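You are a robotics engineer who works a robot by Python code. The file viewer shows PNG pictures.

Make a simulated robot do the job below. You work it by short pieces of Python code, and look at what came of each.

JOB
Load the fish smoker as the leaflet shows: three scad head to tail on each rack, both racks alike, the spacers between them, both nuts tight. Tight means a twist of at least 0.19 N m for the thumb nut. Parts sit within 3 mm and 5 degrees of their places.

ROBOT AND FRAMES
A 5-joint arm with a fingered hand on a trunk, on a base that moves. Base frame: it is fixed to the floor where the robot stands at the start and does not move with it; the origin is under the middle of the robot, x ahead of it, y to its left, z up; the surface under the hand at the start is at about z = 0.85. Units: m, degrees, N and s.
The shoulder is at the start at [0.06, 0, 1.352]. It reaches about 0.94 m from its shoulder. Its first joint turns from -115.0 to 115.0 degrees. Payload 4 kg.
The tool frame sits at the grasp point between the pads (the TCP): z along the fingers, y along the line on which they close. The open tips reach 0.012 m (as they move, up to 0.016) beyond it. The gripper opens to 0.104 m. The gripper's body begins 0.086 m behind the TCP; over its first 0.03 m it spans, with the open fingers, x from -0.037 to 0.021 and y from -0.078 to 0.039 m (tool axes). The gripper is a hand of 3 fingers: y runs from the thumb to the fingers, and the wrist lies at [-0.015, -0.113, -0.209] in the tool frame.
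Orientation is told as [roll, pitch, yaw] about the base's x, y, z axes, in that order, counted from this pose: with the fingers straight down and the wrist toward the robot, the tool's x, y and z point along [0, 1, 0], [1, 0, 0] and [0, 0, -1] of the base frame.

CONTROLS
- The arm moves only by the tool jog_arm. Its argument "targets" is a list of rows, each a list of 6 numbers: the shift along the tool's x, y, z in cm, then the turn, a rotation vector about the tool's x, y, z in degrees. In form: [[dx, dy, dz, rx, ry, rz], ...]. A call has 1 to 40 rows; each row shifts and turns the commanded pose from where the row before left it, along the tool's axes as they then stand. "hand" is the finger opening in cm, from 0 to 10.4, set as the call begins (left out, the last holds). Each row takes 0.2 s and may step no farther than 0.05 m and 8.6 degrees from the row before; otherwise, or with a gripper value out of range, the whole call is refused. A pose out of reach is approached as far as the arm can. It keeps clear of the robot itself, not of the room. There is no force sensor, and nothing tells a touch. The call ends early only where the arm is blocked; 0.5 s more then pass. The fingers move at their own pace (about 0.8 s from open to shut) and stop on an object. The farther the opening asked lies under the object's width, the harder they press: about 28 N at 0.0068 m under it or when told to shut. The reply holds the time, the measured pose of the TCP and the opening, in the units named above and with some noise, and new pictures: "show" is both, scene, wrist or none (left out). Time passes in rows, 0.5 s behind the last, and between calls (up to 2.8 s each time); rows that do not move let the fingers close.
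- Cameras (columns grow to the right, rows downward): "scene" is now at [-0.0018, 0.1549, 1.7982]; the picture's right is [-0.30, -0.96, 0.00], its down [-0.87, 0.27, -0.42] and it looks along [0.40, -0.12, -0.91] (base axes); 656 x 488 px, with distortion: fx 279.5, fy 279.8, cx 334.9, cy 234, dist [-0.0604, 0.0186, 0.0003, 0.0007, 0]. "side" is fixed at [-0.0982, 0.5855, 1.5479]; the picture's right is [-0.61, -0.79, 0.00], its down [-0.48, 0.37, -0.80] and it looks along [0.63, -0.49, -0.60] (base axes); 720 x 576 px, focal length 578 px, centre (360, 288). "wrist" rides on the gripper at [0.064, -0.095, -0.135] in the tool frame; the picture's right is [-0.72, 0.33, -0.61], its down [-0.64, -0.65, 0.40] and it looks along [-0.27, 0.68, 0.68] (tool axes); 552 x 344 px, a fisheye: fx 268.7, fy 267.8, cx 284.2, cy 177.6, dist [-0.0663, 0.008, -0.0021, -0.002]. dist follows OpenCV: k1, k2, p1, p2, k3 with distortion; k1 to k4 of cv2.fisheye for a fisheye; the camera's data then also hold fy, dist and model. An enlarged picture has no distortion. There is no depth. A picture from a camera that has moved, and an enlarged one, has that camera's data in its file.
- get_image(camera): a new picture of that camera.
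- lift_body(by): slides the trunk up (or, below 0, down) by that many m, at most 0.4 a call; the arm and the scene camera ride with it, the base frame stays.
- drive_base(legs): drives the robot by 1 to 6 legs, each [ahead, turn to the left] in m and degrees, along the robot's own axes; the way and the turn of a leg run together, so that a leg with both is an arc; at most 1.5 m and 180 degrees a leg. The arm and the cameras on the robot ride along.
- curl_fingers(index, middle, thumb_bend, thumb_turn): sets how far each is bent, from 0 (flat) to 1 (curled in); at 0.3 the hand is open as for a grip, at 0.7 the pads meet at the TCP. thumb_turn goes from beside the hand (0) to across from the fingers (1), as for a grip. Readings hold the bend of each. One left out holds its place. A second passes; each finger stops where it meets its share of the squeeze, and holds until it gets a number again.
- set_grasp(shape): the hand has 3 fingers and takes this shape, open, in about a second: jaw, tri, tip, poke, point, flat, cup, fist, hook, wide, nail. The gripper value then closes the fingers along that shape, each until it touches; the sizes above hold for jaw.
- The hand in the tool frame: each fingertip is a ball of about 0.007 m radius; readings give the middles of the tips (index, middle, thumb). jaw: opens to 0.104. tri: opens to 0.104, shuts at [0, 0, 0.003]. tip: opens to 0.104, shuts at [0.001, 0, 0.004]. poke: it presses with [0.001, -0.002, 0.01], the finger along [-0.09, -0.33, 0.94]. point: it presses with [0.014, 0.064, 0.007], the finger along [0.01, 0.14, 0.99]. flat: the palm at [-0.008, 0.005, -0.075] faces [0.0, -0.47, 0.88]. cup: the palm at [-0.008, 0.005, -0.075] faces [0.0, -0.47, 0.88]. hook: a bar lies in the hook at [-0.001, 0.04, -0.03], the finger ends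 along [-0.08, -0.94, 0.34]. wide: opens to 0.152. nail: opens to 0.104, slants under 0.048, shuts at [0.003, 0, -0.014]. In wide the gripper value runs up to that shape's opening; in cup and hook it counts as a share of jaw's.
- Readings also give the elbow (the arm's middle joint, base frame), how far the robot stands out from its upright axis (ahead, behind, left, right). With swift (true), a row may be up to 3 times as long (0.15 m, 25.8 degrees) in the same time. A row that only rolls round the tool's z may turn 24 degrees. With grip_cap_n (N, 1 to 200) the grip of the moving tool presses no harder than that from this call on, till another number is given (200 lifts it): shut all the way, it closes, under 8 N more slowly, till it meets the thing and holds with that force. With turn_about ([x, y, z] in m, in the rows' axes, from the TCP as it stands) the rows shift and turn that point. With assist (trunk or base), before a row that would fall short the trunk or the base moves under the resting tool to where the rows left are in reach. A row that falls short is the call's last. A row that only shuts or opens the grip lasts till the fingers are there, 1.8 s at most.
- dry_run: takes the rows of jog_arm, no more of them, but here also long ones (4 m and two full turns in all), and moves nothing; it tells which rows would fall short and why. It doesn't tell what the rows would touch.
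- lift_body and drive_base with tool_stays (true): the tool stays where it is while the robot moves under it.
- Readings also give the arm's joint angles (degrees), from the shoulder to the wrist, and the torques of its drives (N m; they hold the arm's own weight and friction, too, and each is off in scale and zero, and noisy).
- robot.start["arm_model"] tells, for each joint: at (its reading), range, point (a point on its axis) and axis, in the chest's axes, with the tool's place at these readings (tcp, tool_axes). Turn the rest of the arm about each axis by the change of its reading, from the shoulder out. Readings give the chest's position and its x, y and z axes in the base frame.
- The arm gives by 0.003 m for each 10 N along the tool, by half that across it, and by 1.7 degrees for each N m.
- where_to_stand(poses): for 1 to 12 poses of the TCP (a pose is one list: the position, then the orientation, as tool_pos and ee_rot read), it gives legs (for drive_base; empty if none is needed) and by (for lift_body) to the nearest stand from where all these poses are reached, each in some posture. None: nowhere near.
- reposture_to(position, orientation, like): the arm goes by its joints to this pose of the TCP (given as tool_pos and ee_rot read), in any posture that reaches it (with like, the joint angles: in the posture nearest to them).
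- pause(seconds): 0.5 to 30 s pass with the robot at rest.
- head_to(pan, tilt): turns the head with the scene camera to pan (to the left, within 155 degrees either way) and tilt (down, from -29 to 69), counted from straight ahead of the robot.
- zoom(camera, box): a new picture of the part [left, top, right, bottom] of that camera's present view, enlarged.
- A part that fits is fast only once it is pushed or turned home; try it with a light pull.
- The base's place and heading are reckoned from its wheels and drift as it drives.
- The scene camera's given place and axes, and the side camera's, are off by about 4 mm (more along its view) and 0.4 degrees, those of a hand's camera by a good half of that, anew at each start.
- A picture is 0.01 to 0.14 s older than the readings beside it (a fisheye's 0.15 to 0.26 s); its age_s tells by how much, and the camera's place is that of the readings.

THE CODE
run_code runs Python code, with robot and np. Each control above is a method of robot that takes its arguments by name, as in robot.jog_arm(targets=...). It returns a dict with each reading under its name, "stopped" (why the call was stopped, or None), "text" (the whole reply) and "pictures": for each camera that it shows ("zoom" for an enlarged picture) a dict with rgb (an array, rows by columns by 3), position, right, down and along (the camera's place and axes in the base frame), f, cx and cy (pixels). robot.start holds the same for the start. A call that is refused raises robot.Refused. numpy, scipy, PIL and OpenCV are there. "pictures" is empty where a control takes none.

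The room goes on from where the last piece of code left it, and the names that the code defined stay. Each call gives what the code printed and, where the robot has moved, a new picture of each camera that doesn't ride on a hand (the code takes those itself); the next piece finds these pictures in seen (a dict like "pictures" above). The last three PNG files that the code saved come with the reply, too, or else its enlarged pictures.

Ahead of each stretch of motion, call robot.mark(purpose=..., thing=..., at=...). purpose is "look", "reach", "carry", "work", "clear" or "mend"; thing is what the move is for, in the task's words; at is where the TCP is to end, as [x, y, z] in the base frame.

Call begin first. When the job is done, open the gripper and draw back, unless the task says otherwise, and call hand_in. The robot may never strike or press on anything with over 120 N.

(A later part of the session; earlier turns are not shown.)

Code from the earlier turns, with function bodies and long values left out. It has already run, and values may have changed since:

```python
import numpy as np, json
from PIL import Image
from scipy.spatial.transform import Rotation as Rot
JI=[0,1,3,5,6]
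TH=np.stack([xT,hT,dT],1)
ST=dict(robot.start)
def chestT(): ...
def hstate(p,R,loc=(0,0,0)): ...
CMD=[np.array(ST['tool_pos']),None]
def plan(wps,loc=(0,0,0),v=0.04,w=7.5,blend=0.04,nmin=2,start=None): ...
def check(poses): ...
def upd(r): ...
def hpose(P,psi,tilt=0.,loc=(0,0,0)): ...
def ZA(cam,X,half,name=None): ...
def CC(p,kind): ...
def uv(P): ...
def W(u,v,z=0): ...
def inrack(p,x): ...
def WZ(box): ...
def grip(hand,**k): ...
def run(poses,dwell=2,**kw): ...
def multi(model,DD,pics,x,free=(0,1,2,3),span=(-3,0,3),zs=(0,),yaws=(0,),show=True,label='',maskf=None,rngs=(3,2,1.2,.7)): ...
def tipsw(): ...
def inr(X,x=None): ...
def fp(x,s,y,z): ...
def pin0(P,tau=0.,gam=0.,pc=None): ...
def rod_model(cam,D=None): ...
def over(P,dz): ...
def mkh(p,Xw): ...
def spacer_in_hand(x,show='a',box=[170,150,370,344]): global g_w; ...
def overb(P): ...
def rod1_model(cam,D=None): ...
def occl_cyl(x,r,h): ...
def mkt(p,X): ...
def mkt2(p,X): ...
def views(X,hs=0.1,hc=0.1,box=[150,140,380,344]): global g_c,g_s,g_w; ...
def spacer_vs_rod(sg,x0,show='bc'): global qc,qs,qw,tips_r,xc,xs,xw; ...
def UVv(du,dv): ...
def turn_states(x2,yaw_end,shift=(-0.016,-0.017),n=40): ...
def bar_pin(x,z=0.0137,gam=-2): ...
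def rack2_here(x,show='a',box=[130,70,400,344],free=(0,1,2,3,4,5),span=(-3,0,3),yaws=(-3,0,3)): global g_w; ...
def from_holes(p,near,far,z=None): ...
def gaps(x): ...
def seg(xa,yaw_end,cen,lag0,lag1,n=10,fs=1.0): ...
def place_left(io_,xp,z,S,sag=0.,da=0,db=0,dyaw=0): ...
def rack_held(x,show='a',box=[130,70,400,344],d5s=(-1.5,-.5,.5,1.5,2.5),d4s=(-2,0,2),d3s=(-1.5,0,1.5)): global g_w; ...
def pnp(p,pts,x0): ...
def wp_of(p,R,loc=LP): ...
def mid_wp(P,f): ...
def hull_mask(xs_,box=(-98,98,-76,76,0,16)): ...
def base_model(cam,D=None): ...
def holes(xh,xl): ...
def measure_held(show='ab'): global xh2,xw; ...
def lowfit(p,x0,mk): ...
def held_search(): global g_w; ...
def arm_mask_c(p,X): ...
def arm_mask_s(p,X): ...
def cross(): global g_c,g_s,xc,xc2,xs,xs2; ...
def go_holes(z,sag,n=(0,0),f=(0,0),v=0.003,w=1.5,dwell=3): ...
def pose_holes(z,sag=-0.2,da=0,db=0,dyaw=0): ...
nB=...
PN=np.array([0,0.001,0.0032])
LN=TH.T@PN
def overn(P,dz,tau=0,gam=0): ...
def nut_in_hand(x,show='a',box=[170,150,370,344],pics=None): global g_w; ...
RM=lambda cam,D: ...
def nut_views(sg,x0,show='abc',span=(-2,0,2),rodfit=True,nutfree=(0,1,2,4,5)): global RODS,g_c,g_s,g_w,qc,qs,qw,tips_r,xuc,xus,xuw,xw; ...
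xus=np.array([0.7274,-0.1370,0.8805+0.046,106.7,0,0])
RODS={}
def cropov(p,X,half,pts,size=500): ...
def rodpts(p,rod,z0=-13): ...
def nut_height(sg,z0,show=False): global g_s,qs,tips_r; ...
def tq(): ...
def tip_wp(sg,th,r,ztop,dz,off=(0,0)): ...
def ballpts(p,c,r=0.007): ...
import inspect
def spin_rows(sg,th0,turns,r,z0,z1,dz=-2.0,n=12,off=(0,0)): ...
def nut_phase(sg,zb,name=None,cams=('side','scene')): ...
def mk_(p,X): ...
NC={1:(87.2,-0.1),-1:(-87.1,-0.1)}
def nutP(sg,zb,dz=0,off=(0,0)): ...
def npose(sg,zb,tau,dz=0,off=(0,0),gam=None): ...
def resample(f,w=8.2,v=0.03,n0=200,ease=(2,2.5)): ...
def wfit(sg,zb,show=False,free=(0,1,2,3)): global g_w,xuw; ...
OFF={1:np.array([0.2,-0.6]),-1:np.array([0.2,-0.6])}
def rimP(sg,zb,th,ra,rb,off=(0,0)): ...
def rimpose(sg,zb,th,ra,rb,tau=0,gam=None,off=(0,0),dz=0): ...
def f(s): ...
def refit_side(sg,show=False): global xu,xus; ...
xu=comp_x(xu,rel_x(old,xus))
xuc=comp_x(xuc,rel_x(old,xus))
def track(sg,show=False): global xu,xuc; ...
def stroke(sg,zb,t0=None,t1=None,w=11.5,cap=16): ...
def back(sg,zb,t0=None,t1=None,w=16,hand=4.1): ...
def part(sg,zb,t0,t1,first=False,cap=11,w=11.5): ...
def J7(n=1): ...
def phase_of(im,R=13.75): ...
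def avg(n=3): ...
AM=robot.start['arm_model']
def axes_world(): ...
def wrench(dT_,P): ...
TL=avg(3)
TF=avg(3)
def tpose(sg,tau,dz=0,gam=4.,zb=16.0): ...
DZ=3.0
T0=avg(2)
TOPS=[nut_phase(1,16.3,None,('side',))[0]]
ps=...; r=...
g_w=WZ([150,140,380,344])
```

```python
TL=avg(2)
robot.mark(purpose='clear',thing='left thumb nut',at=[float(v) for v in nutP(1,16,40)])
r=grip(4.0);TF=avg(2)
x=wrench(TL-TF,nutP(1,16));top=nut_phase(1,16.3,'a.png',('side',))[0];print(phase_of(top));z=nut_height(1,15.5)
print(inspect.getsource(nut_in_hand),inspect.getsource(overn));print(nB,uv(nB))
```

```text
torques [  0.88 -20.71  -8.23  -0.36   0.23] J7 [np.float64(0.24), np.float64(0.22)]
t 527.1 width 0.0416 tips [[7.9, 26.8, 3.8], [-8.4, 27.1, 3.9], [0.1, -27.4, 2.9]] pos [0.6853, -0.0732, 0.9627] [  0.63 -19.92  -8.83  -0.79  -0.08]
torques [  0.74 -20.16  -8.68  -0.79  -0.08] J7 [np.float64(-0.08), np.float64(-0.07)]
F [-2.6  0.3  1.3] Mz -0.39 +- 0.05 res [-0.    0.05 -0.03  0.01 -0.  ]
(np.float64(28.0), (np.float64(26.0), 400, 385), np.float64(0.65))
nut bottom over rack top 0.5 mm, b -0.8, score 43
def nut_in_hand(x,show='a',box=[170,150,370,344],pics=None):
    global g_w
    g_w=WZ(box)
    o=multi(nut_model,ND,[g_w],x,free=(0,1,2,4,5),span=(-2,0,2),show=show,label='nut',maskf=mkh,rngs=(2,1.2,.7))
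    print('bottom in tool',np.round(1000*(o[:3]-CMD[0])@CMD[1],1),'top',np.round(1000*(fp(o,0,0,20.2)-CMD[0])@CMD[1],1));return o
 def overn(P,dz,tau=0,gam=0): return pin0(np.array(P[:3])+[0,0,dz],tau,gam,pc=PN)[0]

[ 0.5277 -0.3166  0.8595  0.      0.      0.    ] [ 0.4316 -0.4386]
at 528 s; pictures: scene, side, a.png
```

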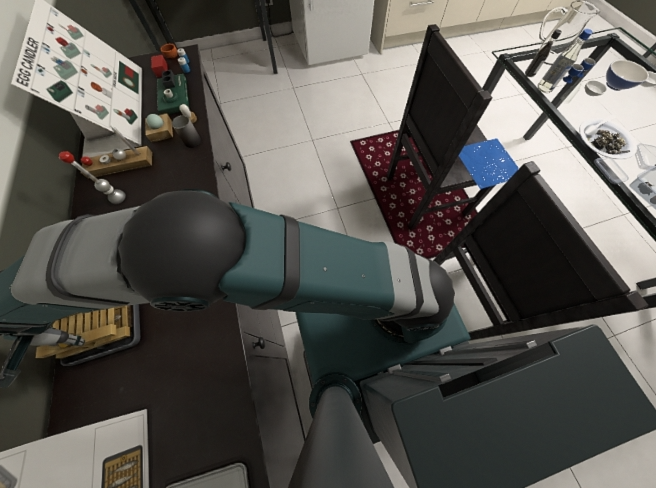

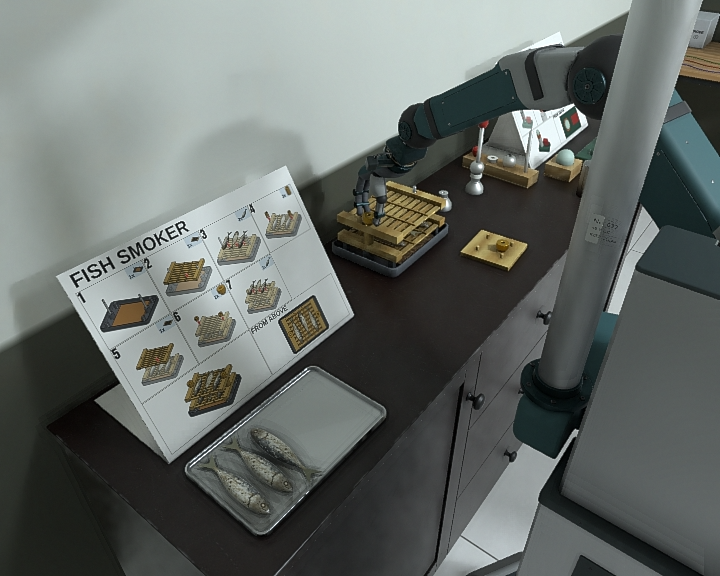

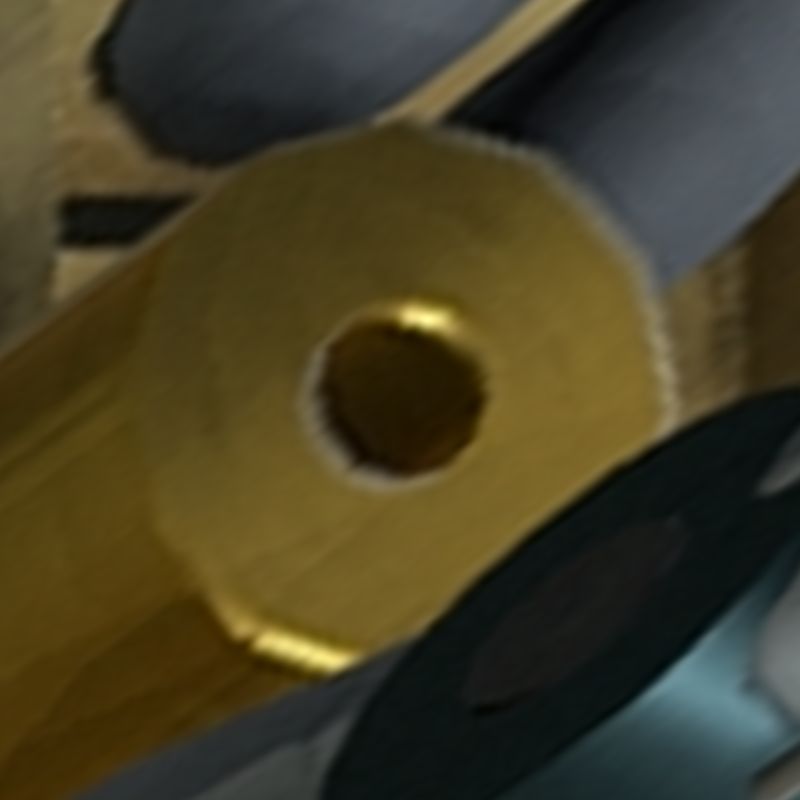

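```python
robot.mark(purpose='work',thing='left thumb nut (tighten)',at=[float(v) for v in nutP(1,16)])
DZ=2.0;OFF[1]=np.array([1.0,-1.2])
ps=resample(lambda s:tpose(1,8-24*s,3.0-s),w=8.2,n0=12);r=run(ps,dwell=1,quiet=True);T0=tq()
r=grip(0,grip_cap_n=200)
TOPS=[nut_phase(1,16.3,None,('side',))[0]];print(phase_of(TOPS[-1]))
for t0,t1 in ((-16,-5),(-5,3),(3,11)):
    ps=resample(lambda s:tpose(1,t0+(t1-t0)*s,DZ),w=5,n0=12,ease=(1.5,1.5));r=run(ps,dwell=0,quiet=True)
    print('tau',t1,np.round(1000*np.array(r['fingertips']),1).tolist(),tq());wrench(tq()-T0,nutP(1,16))
    y0=xus[3];track(1);TOPS.append(nut_phase(1,16.3,None,('side',))[0]);print(phase_of(TOPS[-1]))
    if abs(xus[3]-y0)>0.5: break
im=np.hstack(TOPS)[::2,::2].astype(float);Image.fromarray(np.clip(255*(im/255)**.7,0,255).astype(np.uint8)).save('a.png');s=ZA('side',fp(xu,80,0,35),0.06,'b.png');g_w=WZ([150,140,380,344]);Image.fromarray(g_w['rgb']).save('c.png')
```

```text
t 531.4 width 0.022 tips [[8.5, 20.1, 3.9], [-8.9, 19.3, 3.3], [-0.6, -14.7, 2.3]] pos [0.6851, -0.0737, 0.9595] [  0.38 -20.93  -8.91  -1.03  -0.04]
(np.float64(2.5), (np.float64(2.0), 391, 388), np.float64(0.86))
tau -5 [[9.7, 18.3, 4.0], [-9.3, 18.1, 2.5], [-3.1, -15.5, 1.9]] [ -0.17 -21.56 -10.13  -0.92   0.09]
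F [-0.   1.4  2.8] Mz -0.04 +- 0.05 res [-0.   -0.77  0.47 -0.08 -0.  ]
s 1963 [  0.727   -0.1363   0.9265 105.8988   0.       0.    ] n [205] med 0.14 score 143 {}
rack moved (side) [-0.11 -0.03  0.  ] -0.01 at rod [-0.1  0.   0. ]
(np.float64(0.6), (np.float64(1.0), 400, 391), np.float64(0.77))
tau 3 [[9.8, 18.7, 4.5], [-8.1, 18.1, 3.0], [-3.9, -14.6, 2.1]] [ -1.77 -20.7   -9.46  -1.13   0.34]
F [1.8 4.1 0.4] Mz -0.21 +- 0.05 res [-0.   -0.24  0.15 -0.02 -0.  ]
s 1925 [  0.7268  -0.1357   0.9265 105.6761   0.       0.    ] n [203] med 0.14 score 140 {}
rack moved (side) [0.64 0.   0.  ] -0.22 at rod [ 0.6 -0.3  0. ]
(np.float64(1.5), (np.float64(3.0), 388, 391), np.float64(1.42))
tau 11 [[9.1, 18.1, 4.1], [-8.1, 18.1, 3.0], [2.1, -15.3, 2.2]] [  0.18 -21.28  -9.02  -1.06   0.37]
F [1.1 1.4 0.7] Mz -0.37 +- 0.05 res [ 0.    0.25 -0.16  0.03  0.  ]
s 1961 [  0.7267  -0.1356   0.9265 105.7014   0.       0.    ] n [204] med 0.09 score 149 {}
rack moved (side) [0.16 0.04 0.  ] 0.03 at rod [0.2 0.1 0. ]
(np.float64(4.9), (np.float64(5.0), 391, 391), np.float64(1.05))
at 535 s; pictures: scene, side, a.png, b.png, c.png
```

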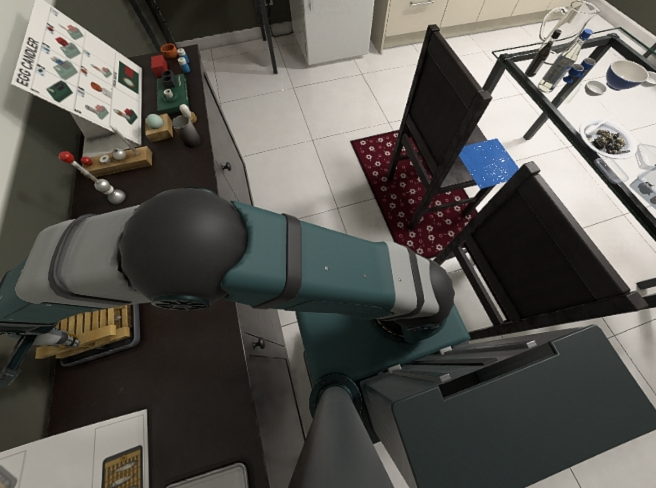

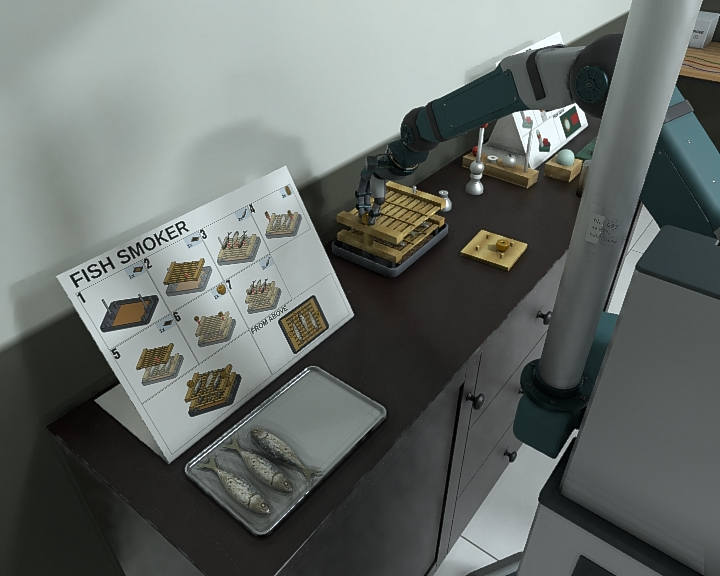

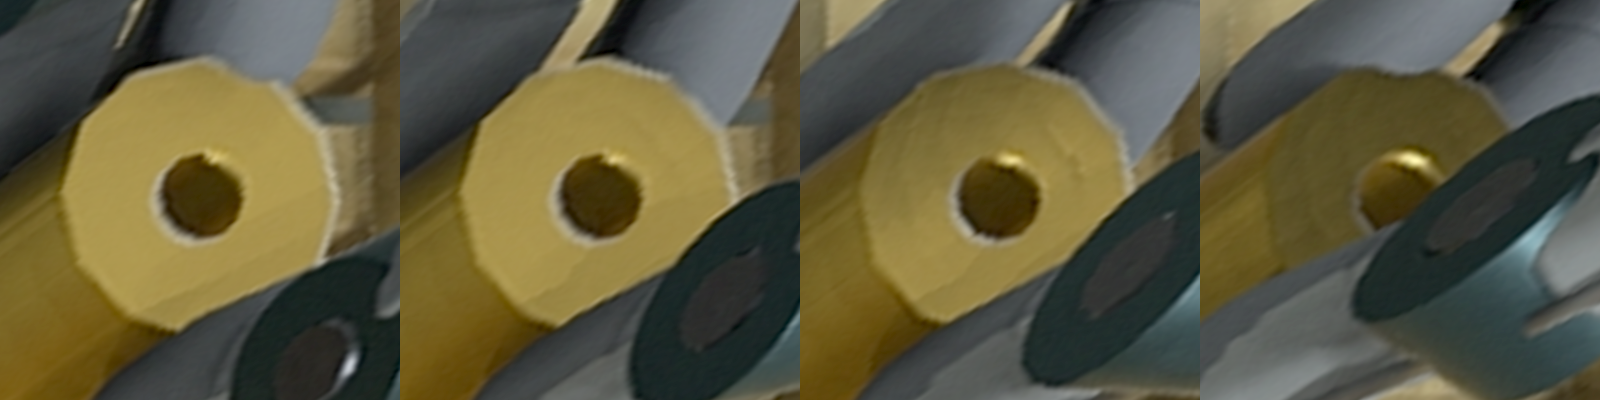

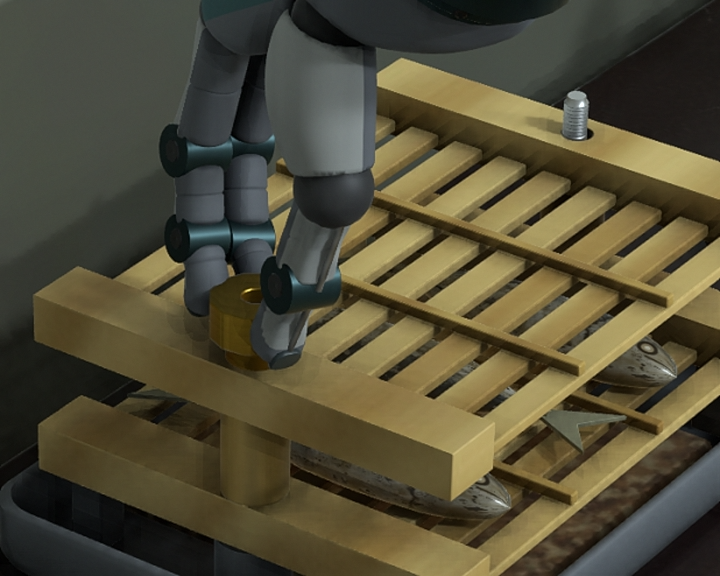

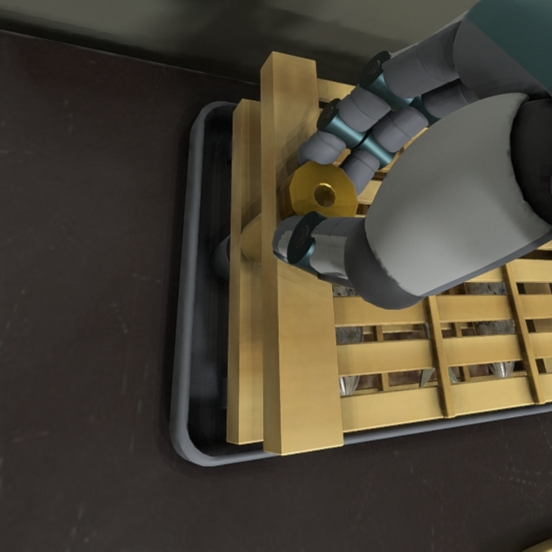

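```python
robot.mark(purpose='reach',thing='second thumb nut',at=[float(v) for v in nB[:3]+[0,0,0.0148]])
r=grip(3.8);print(phase_of(nut_phase(1,16.3,None,('side',))[0]))
P0,psi,tilt,_=hstate(*CMD,LN)
wps=[(P0+[0,0,0.035],psi,tilt),overn(W(0.50,-0.385,1.0),0),overn(nB,0.0148+0.06),overn(nB,0.0148+0.024)]
ps=plan(wps,LN,v=0.045,blend=0.04);check(ps)
for p in ps: print(np.round(uv(p[0]),3),np.round(p[0][2],3),inr(p[0],xu))
```

```text
t 536.4 width 0.0403 tips [[9.2, 27.5, 3.3], [-8.0, 26.9, 2.8], [0.3, -28.1, 3.0]] pos [0.6856, -0.0739, 0.9606] [  0.8  -19.97  -8.73  -0.77  -0.07]
(np.float64(11.5), (np.float64(10.0), 388, 388), np.float64(0.41))
n 11 reach 0.452..0.576 roll [-20.   0.] az [ -0. -24.]
[ 0.646 -0.242] 0.978 [87.9 -0.4 51.8]
[ 0.63  -0.258] 0.997 [73.  15.4 70.3]
[ 0.601 -0.285] 0.999 [45.4 44.5 72.5]
[ 0.572 -0.313] 1.0 [17.9 73.5 73.7]
[ 0.544 -0.341] 1.001 [ -9.7 102.6  74.9]
[ 0.515 -0.369] 1.001 [-37.1 131.8  74.7]
[ 0.486 -0.394] 0.989 [-61.9 160.6  62.8]
[ 0.461 -0.415] 0.966 [-82.  186.5  39.8]
[ 0.437 -0.433] 0.94 [-100.2  210.3   13.1]
[ 0.431 -0.438] 0.915 [-105.1  216.7  -11.6]
[ 0.431 -0.438] 0.902 [-105.1  216.7  -25. ]
at 536 s; pictures: scene, side, 1279_zoom.png
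```

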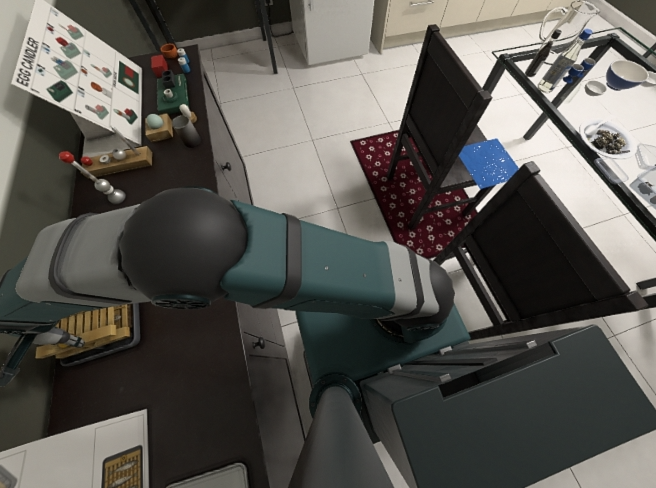

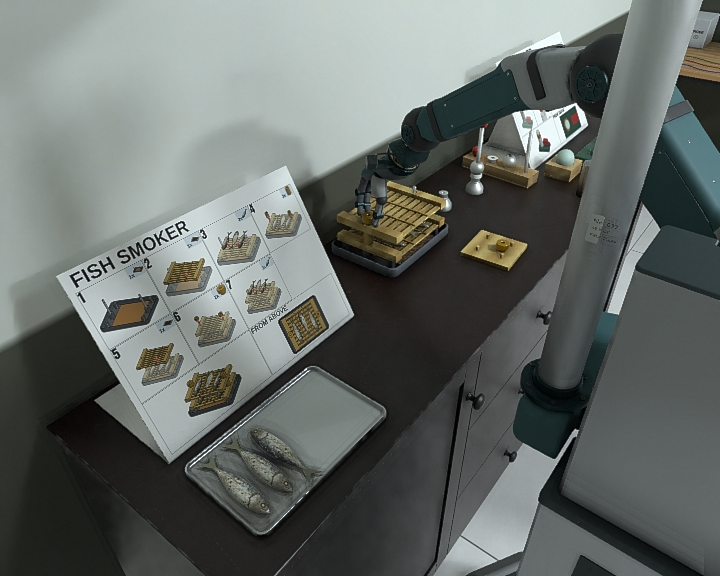

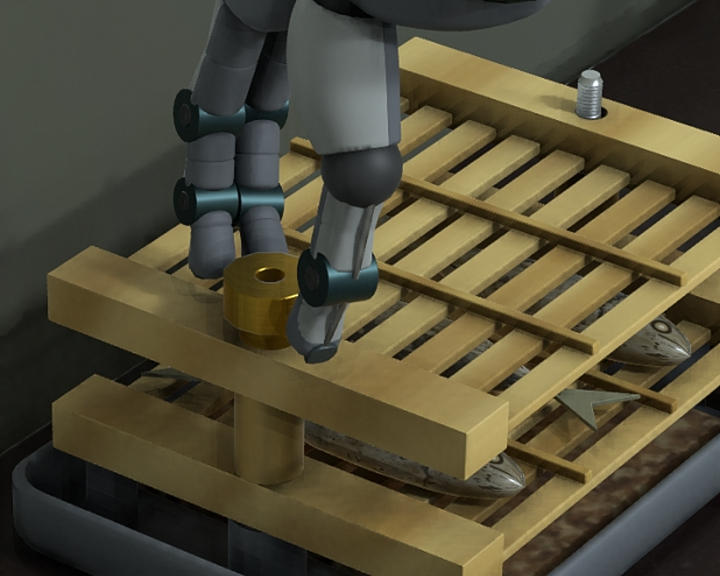

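```python
r=run(ps,dwell=2)
tips_r=None
o=nut_in_hand(nB,'a',box=[150,130,370,344]);print(o,1000*(o[:3]-nB[:3]))
s=ZA('side',nB[:3]+[0,0,.02],0.06,'b.png');c=ZA('scene',nB[:3]+[0,0,.02],0.08,'c.png')
```

```text
t 539.3 stopped None pos [ 0.5248 -0.3162  0.8991] err mm [-1.9 -0.  -2.4] deg [ 0.05 -0.13 -0.26] q [-52.2  32.2 111.8  -1.    0.1] chest [-0.0088, -0.0384, 1.1056]
nut 597 [ 0.5275 -0.3146  0.8628  0.      0.7235 -0.4031] n [63] med 0.10 score 50 {}
bottom in tool [ 1.8  0.1 38.7] top [ 1.5  0.1 18.5]
[ 0.5275 -0.3146  0.8628  0.      0.7235 -0.4031] [-0.1079  1.9891  3.3   ]
at 539 s; pictures: scene, side, a.png, b.png, c.png
```

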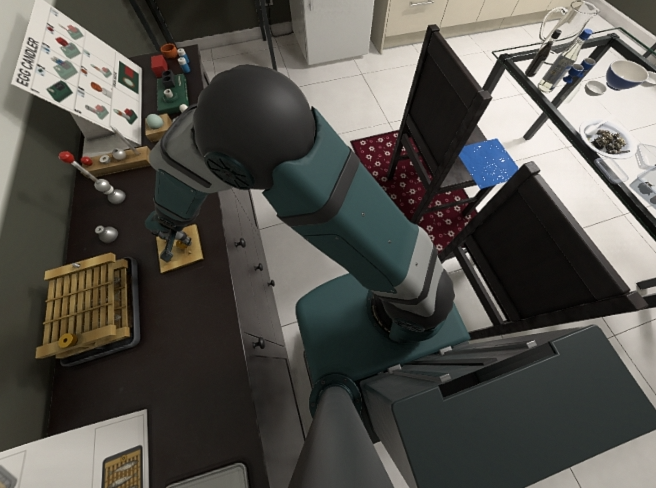

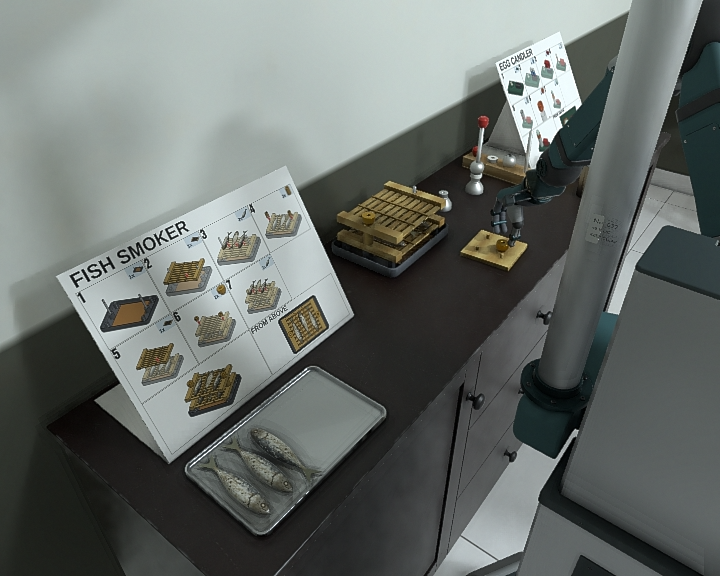

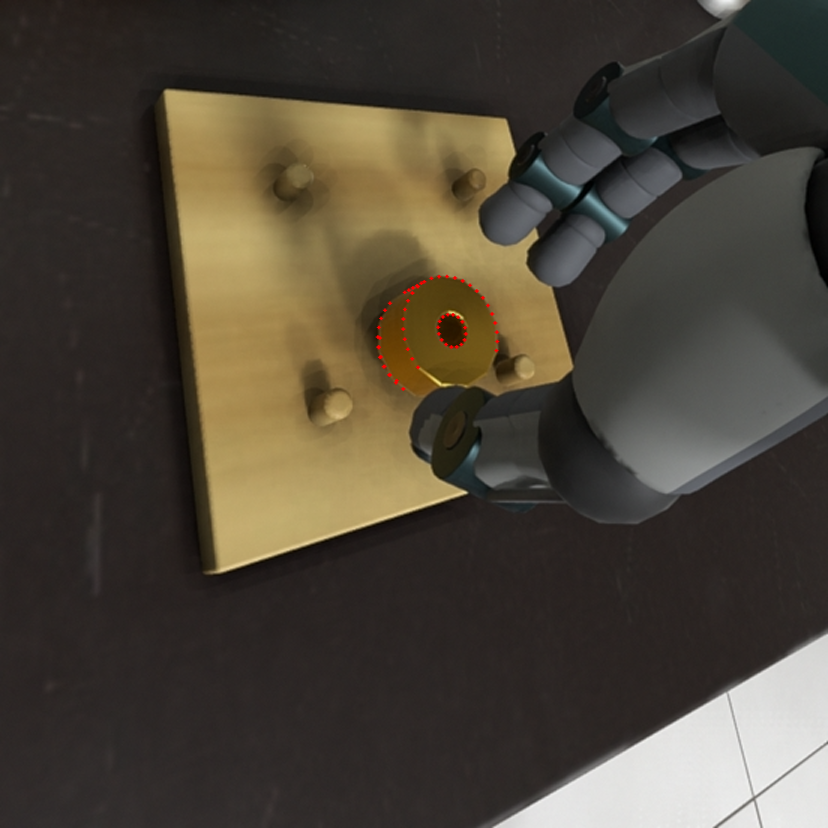

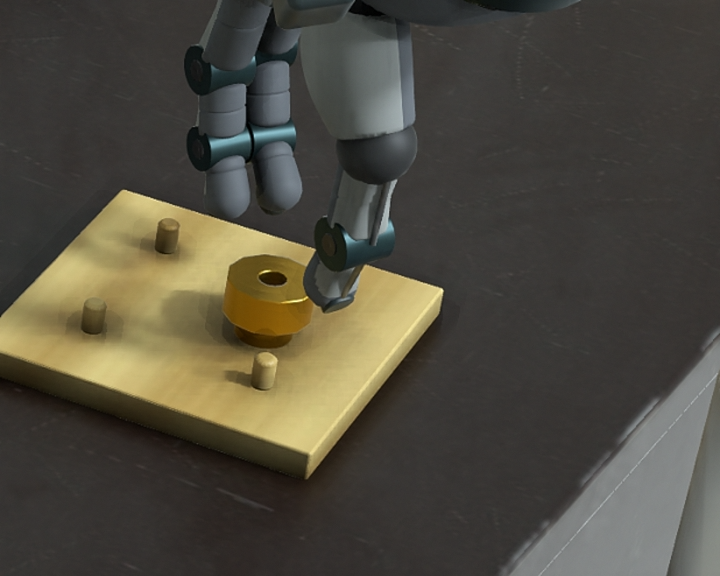

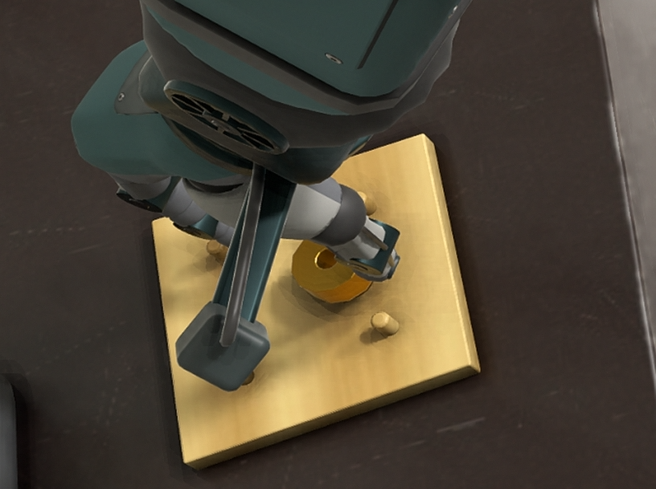

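```python
g_s=CC(ZA('side',fp(xu,-20,0,20)+[0.017,0.02,0],0.1),'side');g_c=CC(ZA('scene',fp(xu,0,0,16),0.13),'scene')
mo=occl_cyl(np.r_[fp(xus,*NC[1],16),xus[3:]],16,22)
xus2=multi(RM,{},[g_s],xus,free=(0,1,3),span=(-1,0,1),show=False,maskf=mo,rngs=(2,1.2,.7),label='s')
xuc=multi(RM,{},[g_c],xuc,free=(0,1,3),span=(-2,0,2),show='a',rngs=(2,1.2,.7),label='c');print(xu,xus,xuc)
gs2=CC(ZA('side',fp(xu,-87,0,22)+[0.017,0.02,0],0.02),'side');gc2=CC(ZA('scene',fp(xu,-87,0,22),0.02),'scene')
q1,q2=inrack(gs2,xus2),inrack(gc2,xuc)
rd=multi(rod1_model,{},[q1,q2],np.r_[-0.087,-0.001,0.0296,0,0,0],free=(0,1,2),span=(-1,0,1),show='bc',rngs=(1.5,1,.7),label='rod');print(rd)
```

```text
s 2404 [  0.7269  -0.1356   0.9265 105.7336   0.       0.    ] n [247] med 0.10 score 181 {}
c 1893 [  0.71    -0.156    0.9257 104.7226   0.       0.    ] n [229] med 0.21 score 133 {}
[  0.7084  -0.158    0.9265 105.1778   0.       0.    ] [  0.7267  -0.1356   0.9265 105.7014   0.       0.    ] [  0.71    -0.156    0.9257 104.7226   0.       0.    ]
rod 630 [-0.0874 -0.0018  0.0288  0.      0.      0.    ] n [35, 39] med 0.14 score 48 {}
[-0.0874 -0.0018  0.0288  0.      0.      0.    ]
at 539 s; pictures: a.png, b.png, c.png
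```

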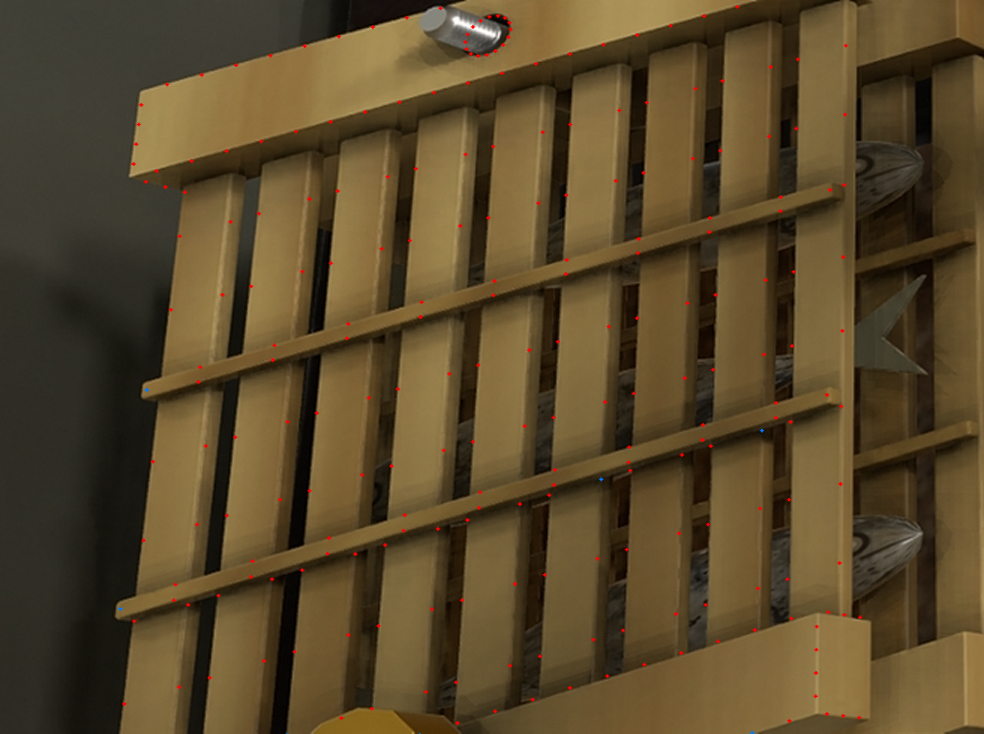

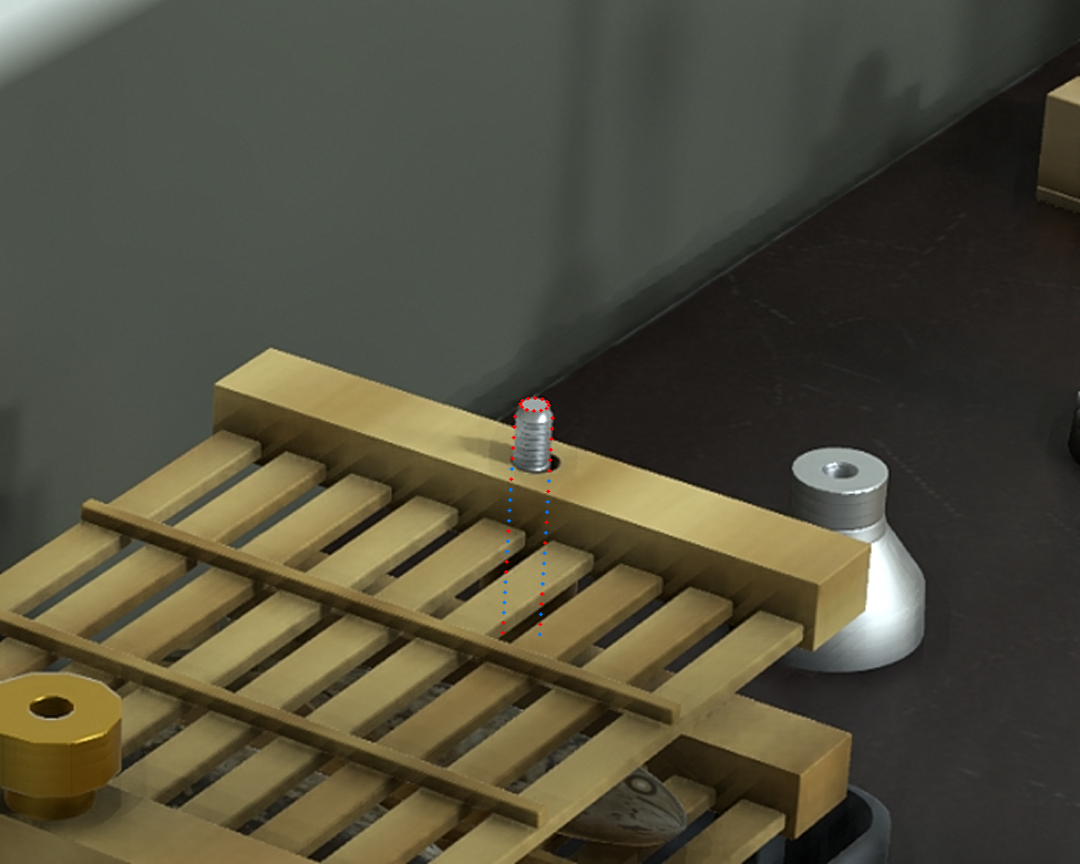

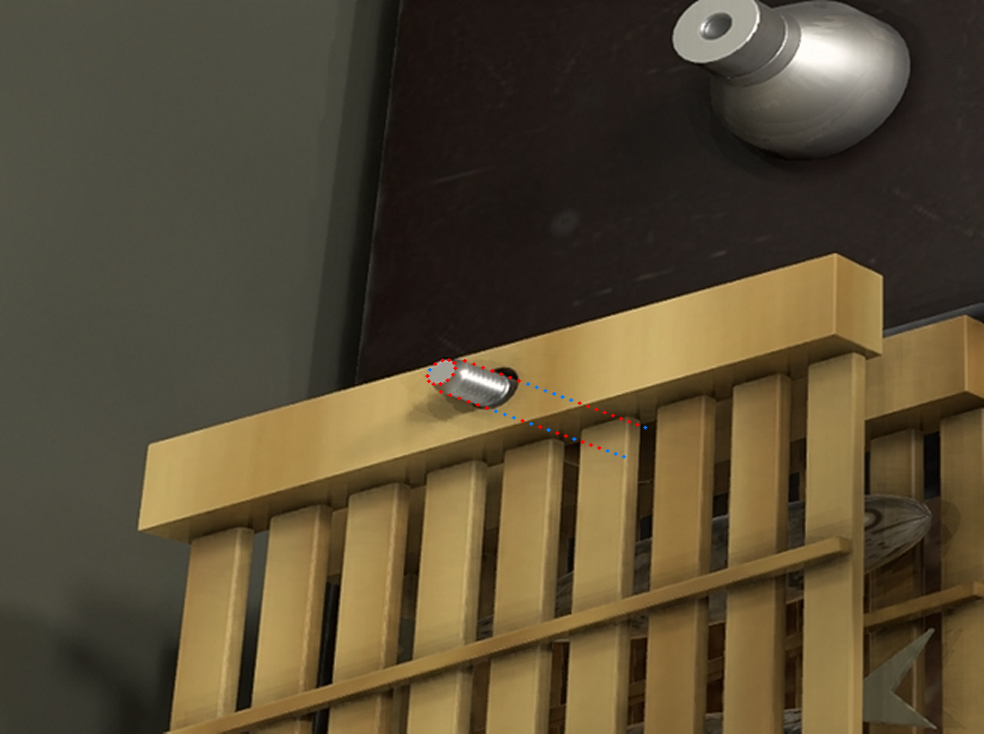

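```python
rd=multi(rod1_model,{'z0':-12,'top':1},[q1,q2],np.r_[-0.087,-0.001,0.0296,0,0,0],free=(0,1,2),span=(-1,0,1),show=False,rngs=(1.5,1,.7),label='rod');print(rd)
RODS[-1]=rd.copy();NC[-1]=(rd[0]*1000,rd[1]*1000);xus=xus2
nB2=np.r_[o[:2],0.8622,0,0,0]
ps=plan([overn(nB2,0.0148+0.012),overn(nB2,0.0148)],LN,v=0.012,blend=0.005);check(ps)
r=run(ps,dwell=1,hand=3.6)
r=grip(0,grip_cap_n=10)
o2=nut_in_hand(nB2,'a');s=ZA('side',nB[:3]+[0,0,.02],0.06,'b.png')
```

```text
rod 1353 [-0.0874 -0.0017  0.0288  0.      0.      0.    ] n [56, 55] med 0.07 score 98 {}
[-0.0874 -0.0017  0.0288  0.      0.      0.    ]
n 4 reach 0.452..0.452 roll [-0.  0.] az [-24. -24.]
t 540.5 stopped None pos [ 0.5272 -0.3152  0.8783] err mm [ 0.6 -1.  -1.9] deg [-0.13 -0.05 -0.14] q [-52.5  34.9 111.5  -3.4   0. ] chest [-0.0087, -0.0385, 1.1056]
t 541.6 width 0.0193 tips [[9.1, 16.1, 4.2], [-10.0, 15.6, 3.2], [0.3, -19.7, 2.4]] pos [0.5269, -0.3152, 0.8783] [  0.92 -16.76  -6.92  -0.96  -0.07]
nut 513 [ 0.5248 -0.3147  0.8616  0.      0.1801 -0.151 ] n [49] med 0.10 score 40 {}
bottom in tool [-1.1 -1.5 18.6] top [-1.2 -1.5 -1.6]
at 542 s; pictures: scene, side, a.png, b.png
```

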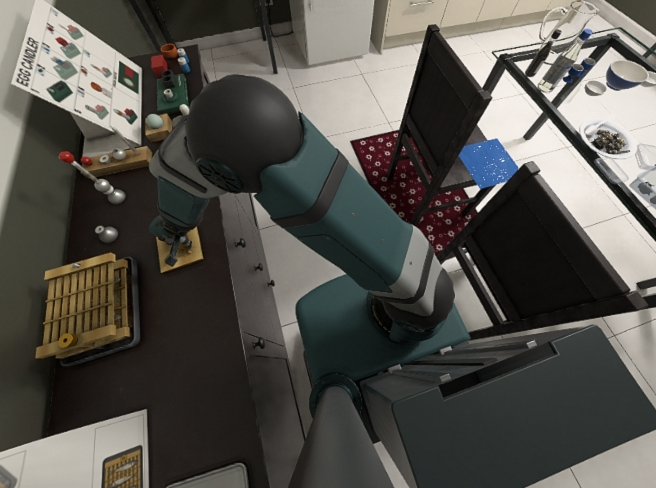

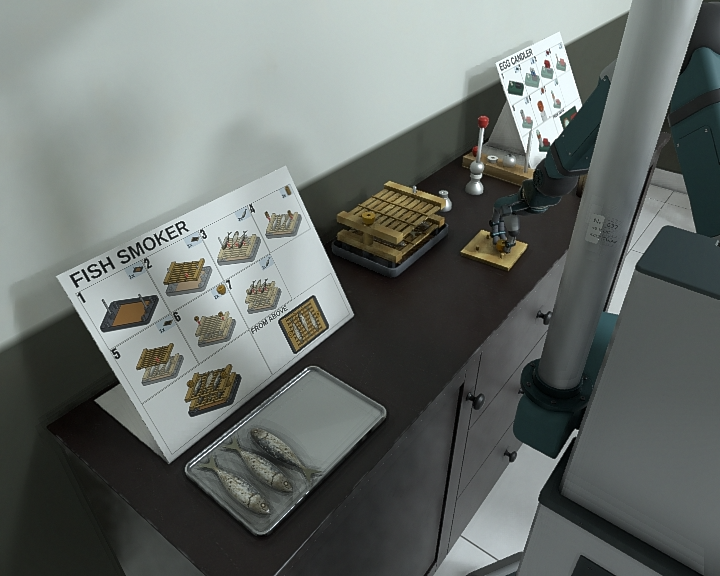

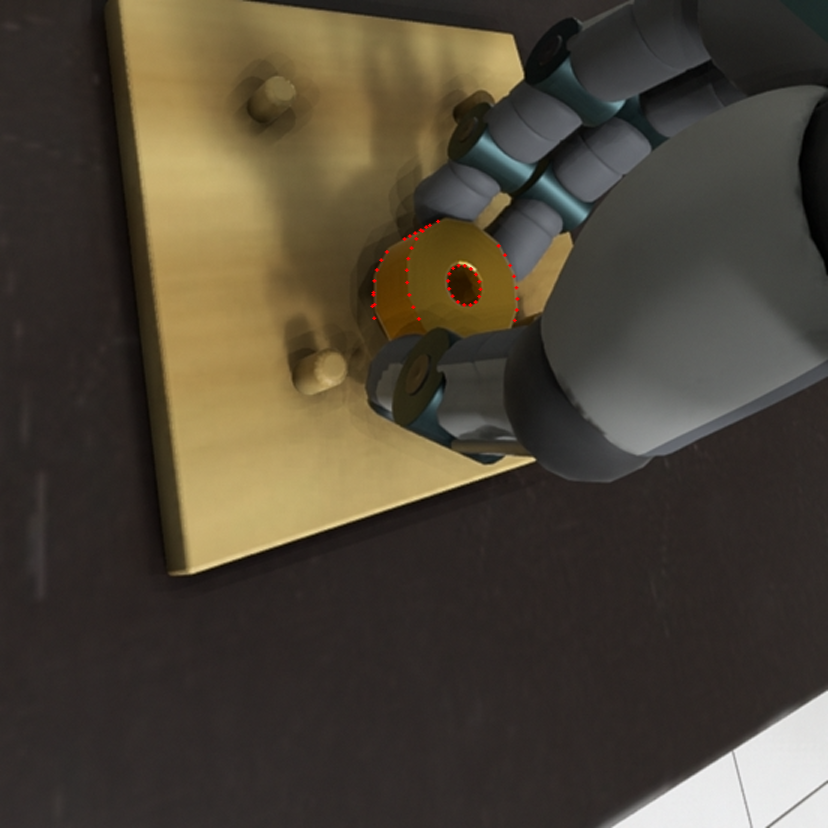

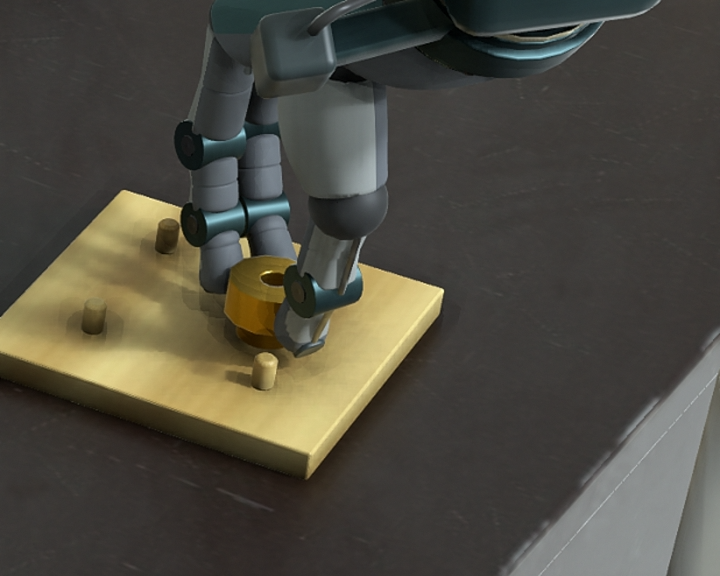

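```python
PB=(o2[:3]-CMD[0])@CMD[1];LB=TH.T@PB
T=fp(xu,NC[-1][0],NC[-1][1],29.3+6)+[0.0015,0.0005,0.0022]
robot.mark(purpose='carry',thing='second thumb nut onto the right rod',at=[float(v) for v in T+[0,0,0.01]])
P0=CMD[0]+CMD[1]@PB
ps=plan([overb(P0+[0,0,0.022])],LB,v=0.009)[:-1]
ps+=plan([overb(P0+[0,0,0.04]),overb(W(0.49,-0.43,0.985)),overb(T+[0,0,0.022]),overb(T)],LB,v=0.04,blend=0.03,start=ps[-1]);check(ps)
for p in ps: print(inr(p[0]+p[1]@PB,xu),end=' ')
r=run(ps,dwell=2);print(ST['fingertips'],tq())
x0=np.r_[CMD[0]+CMD[1]@PB,0,0,0]
oo=nut_views(-1,x0)
```

```text
n 14 reach 0.452..0.639 roll [0. 0.] az [-24. -12.]
[-103.1  218.2  -62.2] [-103.1  218.2  -56.7] [-103.1  218.2  -49.8] [-103.1  218.2  -45.2] [-103.1  217.7  -30.8] [-101.9  204.    -5.6] [-100.   182.9   23.5] [-98.  158.8  49.9] [-95.7 124.5  58.7] [-93.3  88.5  58.9] [-91.   52.6  59.2] [-88.6  16.6  59. ] [-87.3  -3.3  49.5] [-87.3  -3.3  37.5] t 544.9 stopped None pos [ 0.7354 -0.2418  0.9806] err mm [-0.7 -1.2 -2. ] deg [ 0.1  -0.02 -0.41] q [-64.3  51.4  60.4  31.1   0.3] chest [-0.0086, -0.0384, 1.1056]
[[0.01, 0.0153, 0.0035], [-0.008, 0.0154, 0.0023], [0.0003, -0.0197, 0.0024]] [  0.76 -23.14  -9.07  -0.96  -0.04]
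w 1540 [  0.7088  -0.1575   0.9273 105.1707   0.       0.    ] n [127] med 0.07 score 106 {}
s 2314 [  0.7267  -0.1355   0.9265 105.766    0.       0.    ] n [230] med 0.08 score 181 {}
c 1539 [  0.7102  -0.1561   0.9257 104.7512   0.       0.    ] n [156] med 0.14 score 105 {}
nut w+s 985 [  -0.0892   -0.0043    0.0362 -105.1707   -1.4966    0.0287] n [51, 47] med 0.12 score 73 {}
nut bottom [-89.2  -4.3  36.2] top [-88.7  -4.4  56.4]
at 545 s; pictures: scene, side, a.png, b.png, c.png
```

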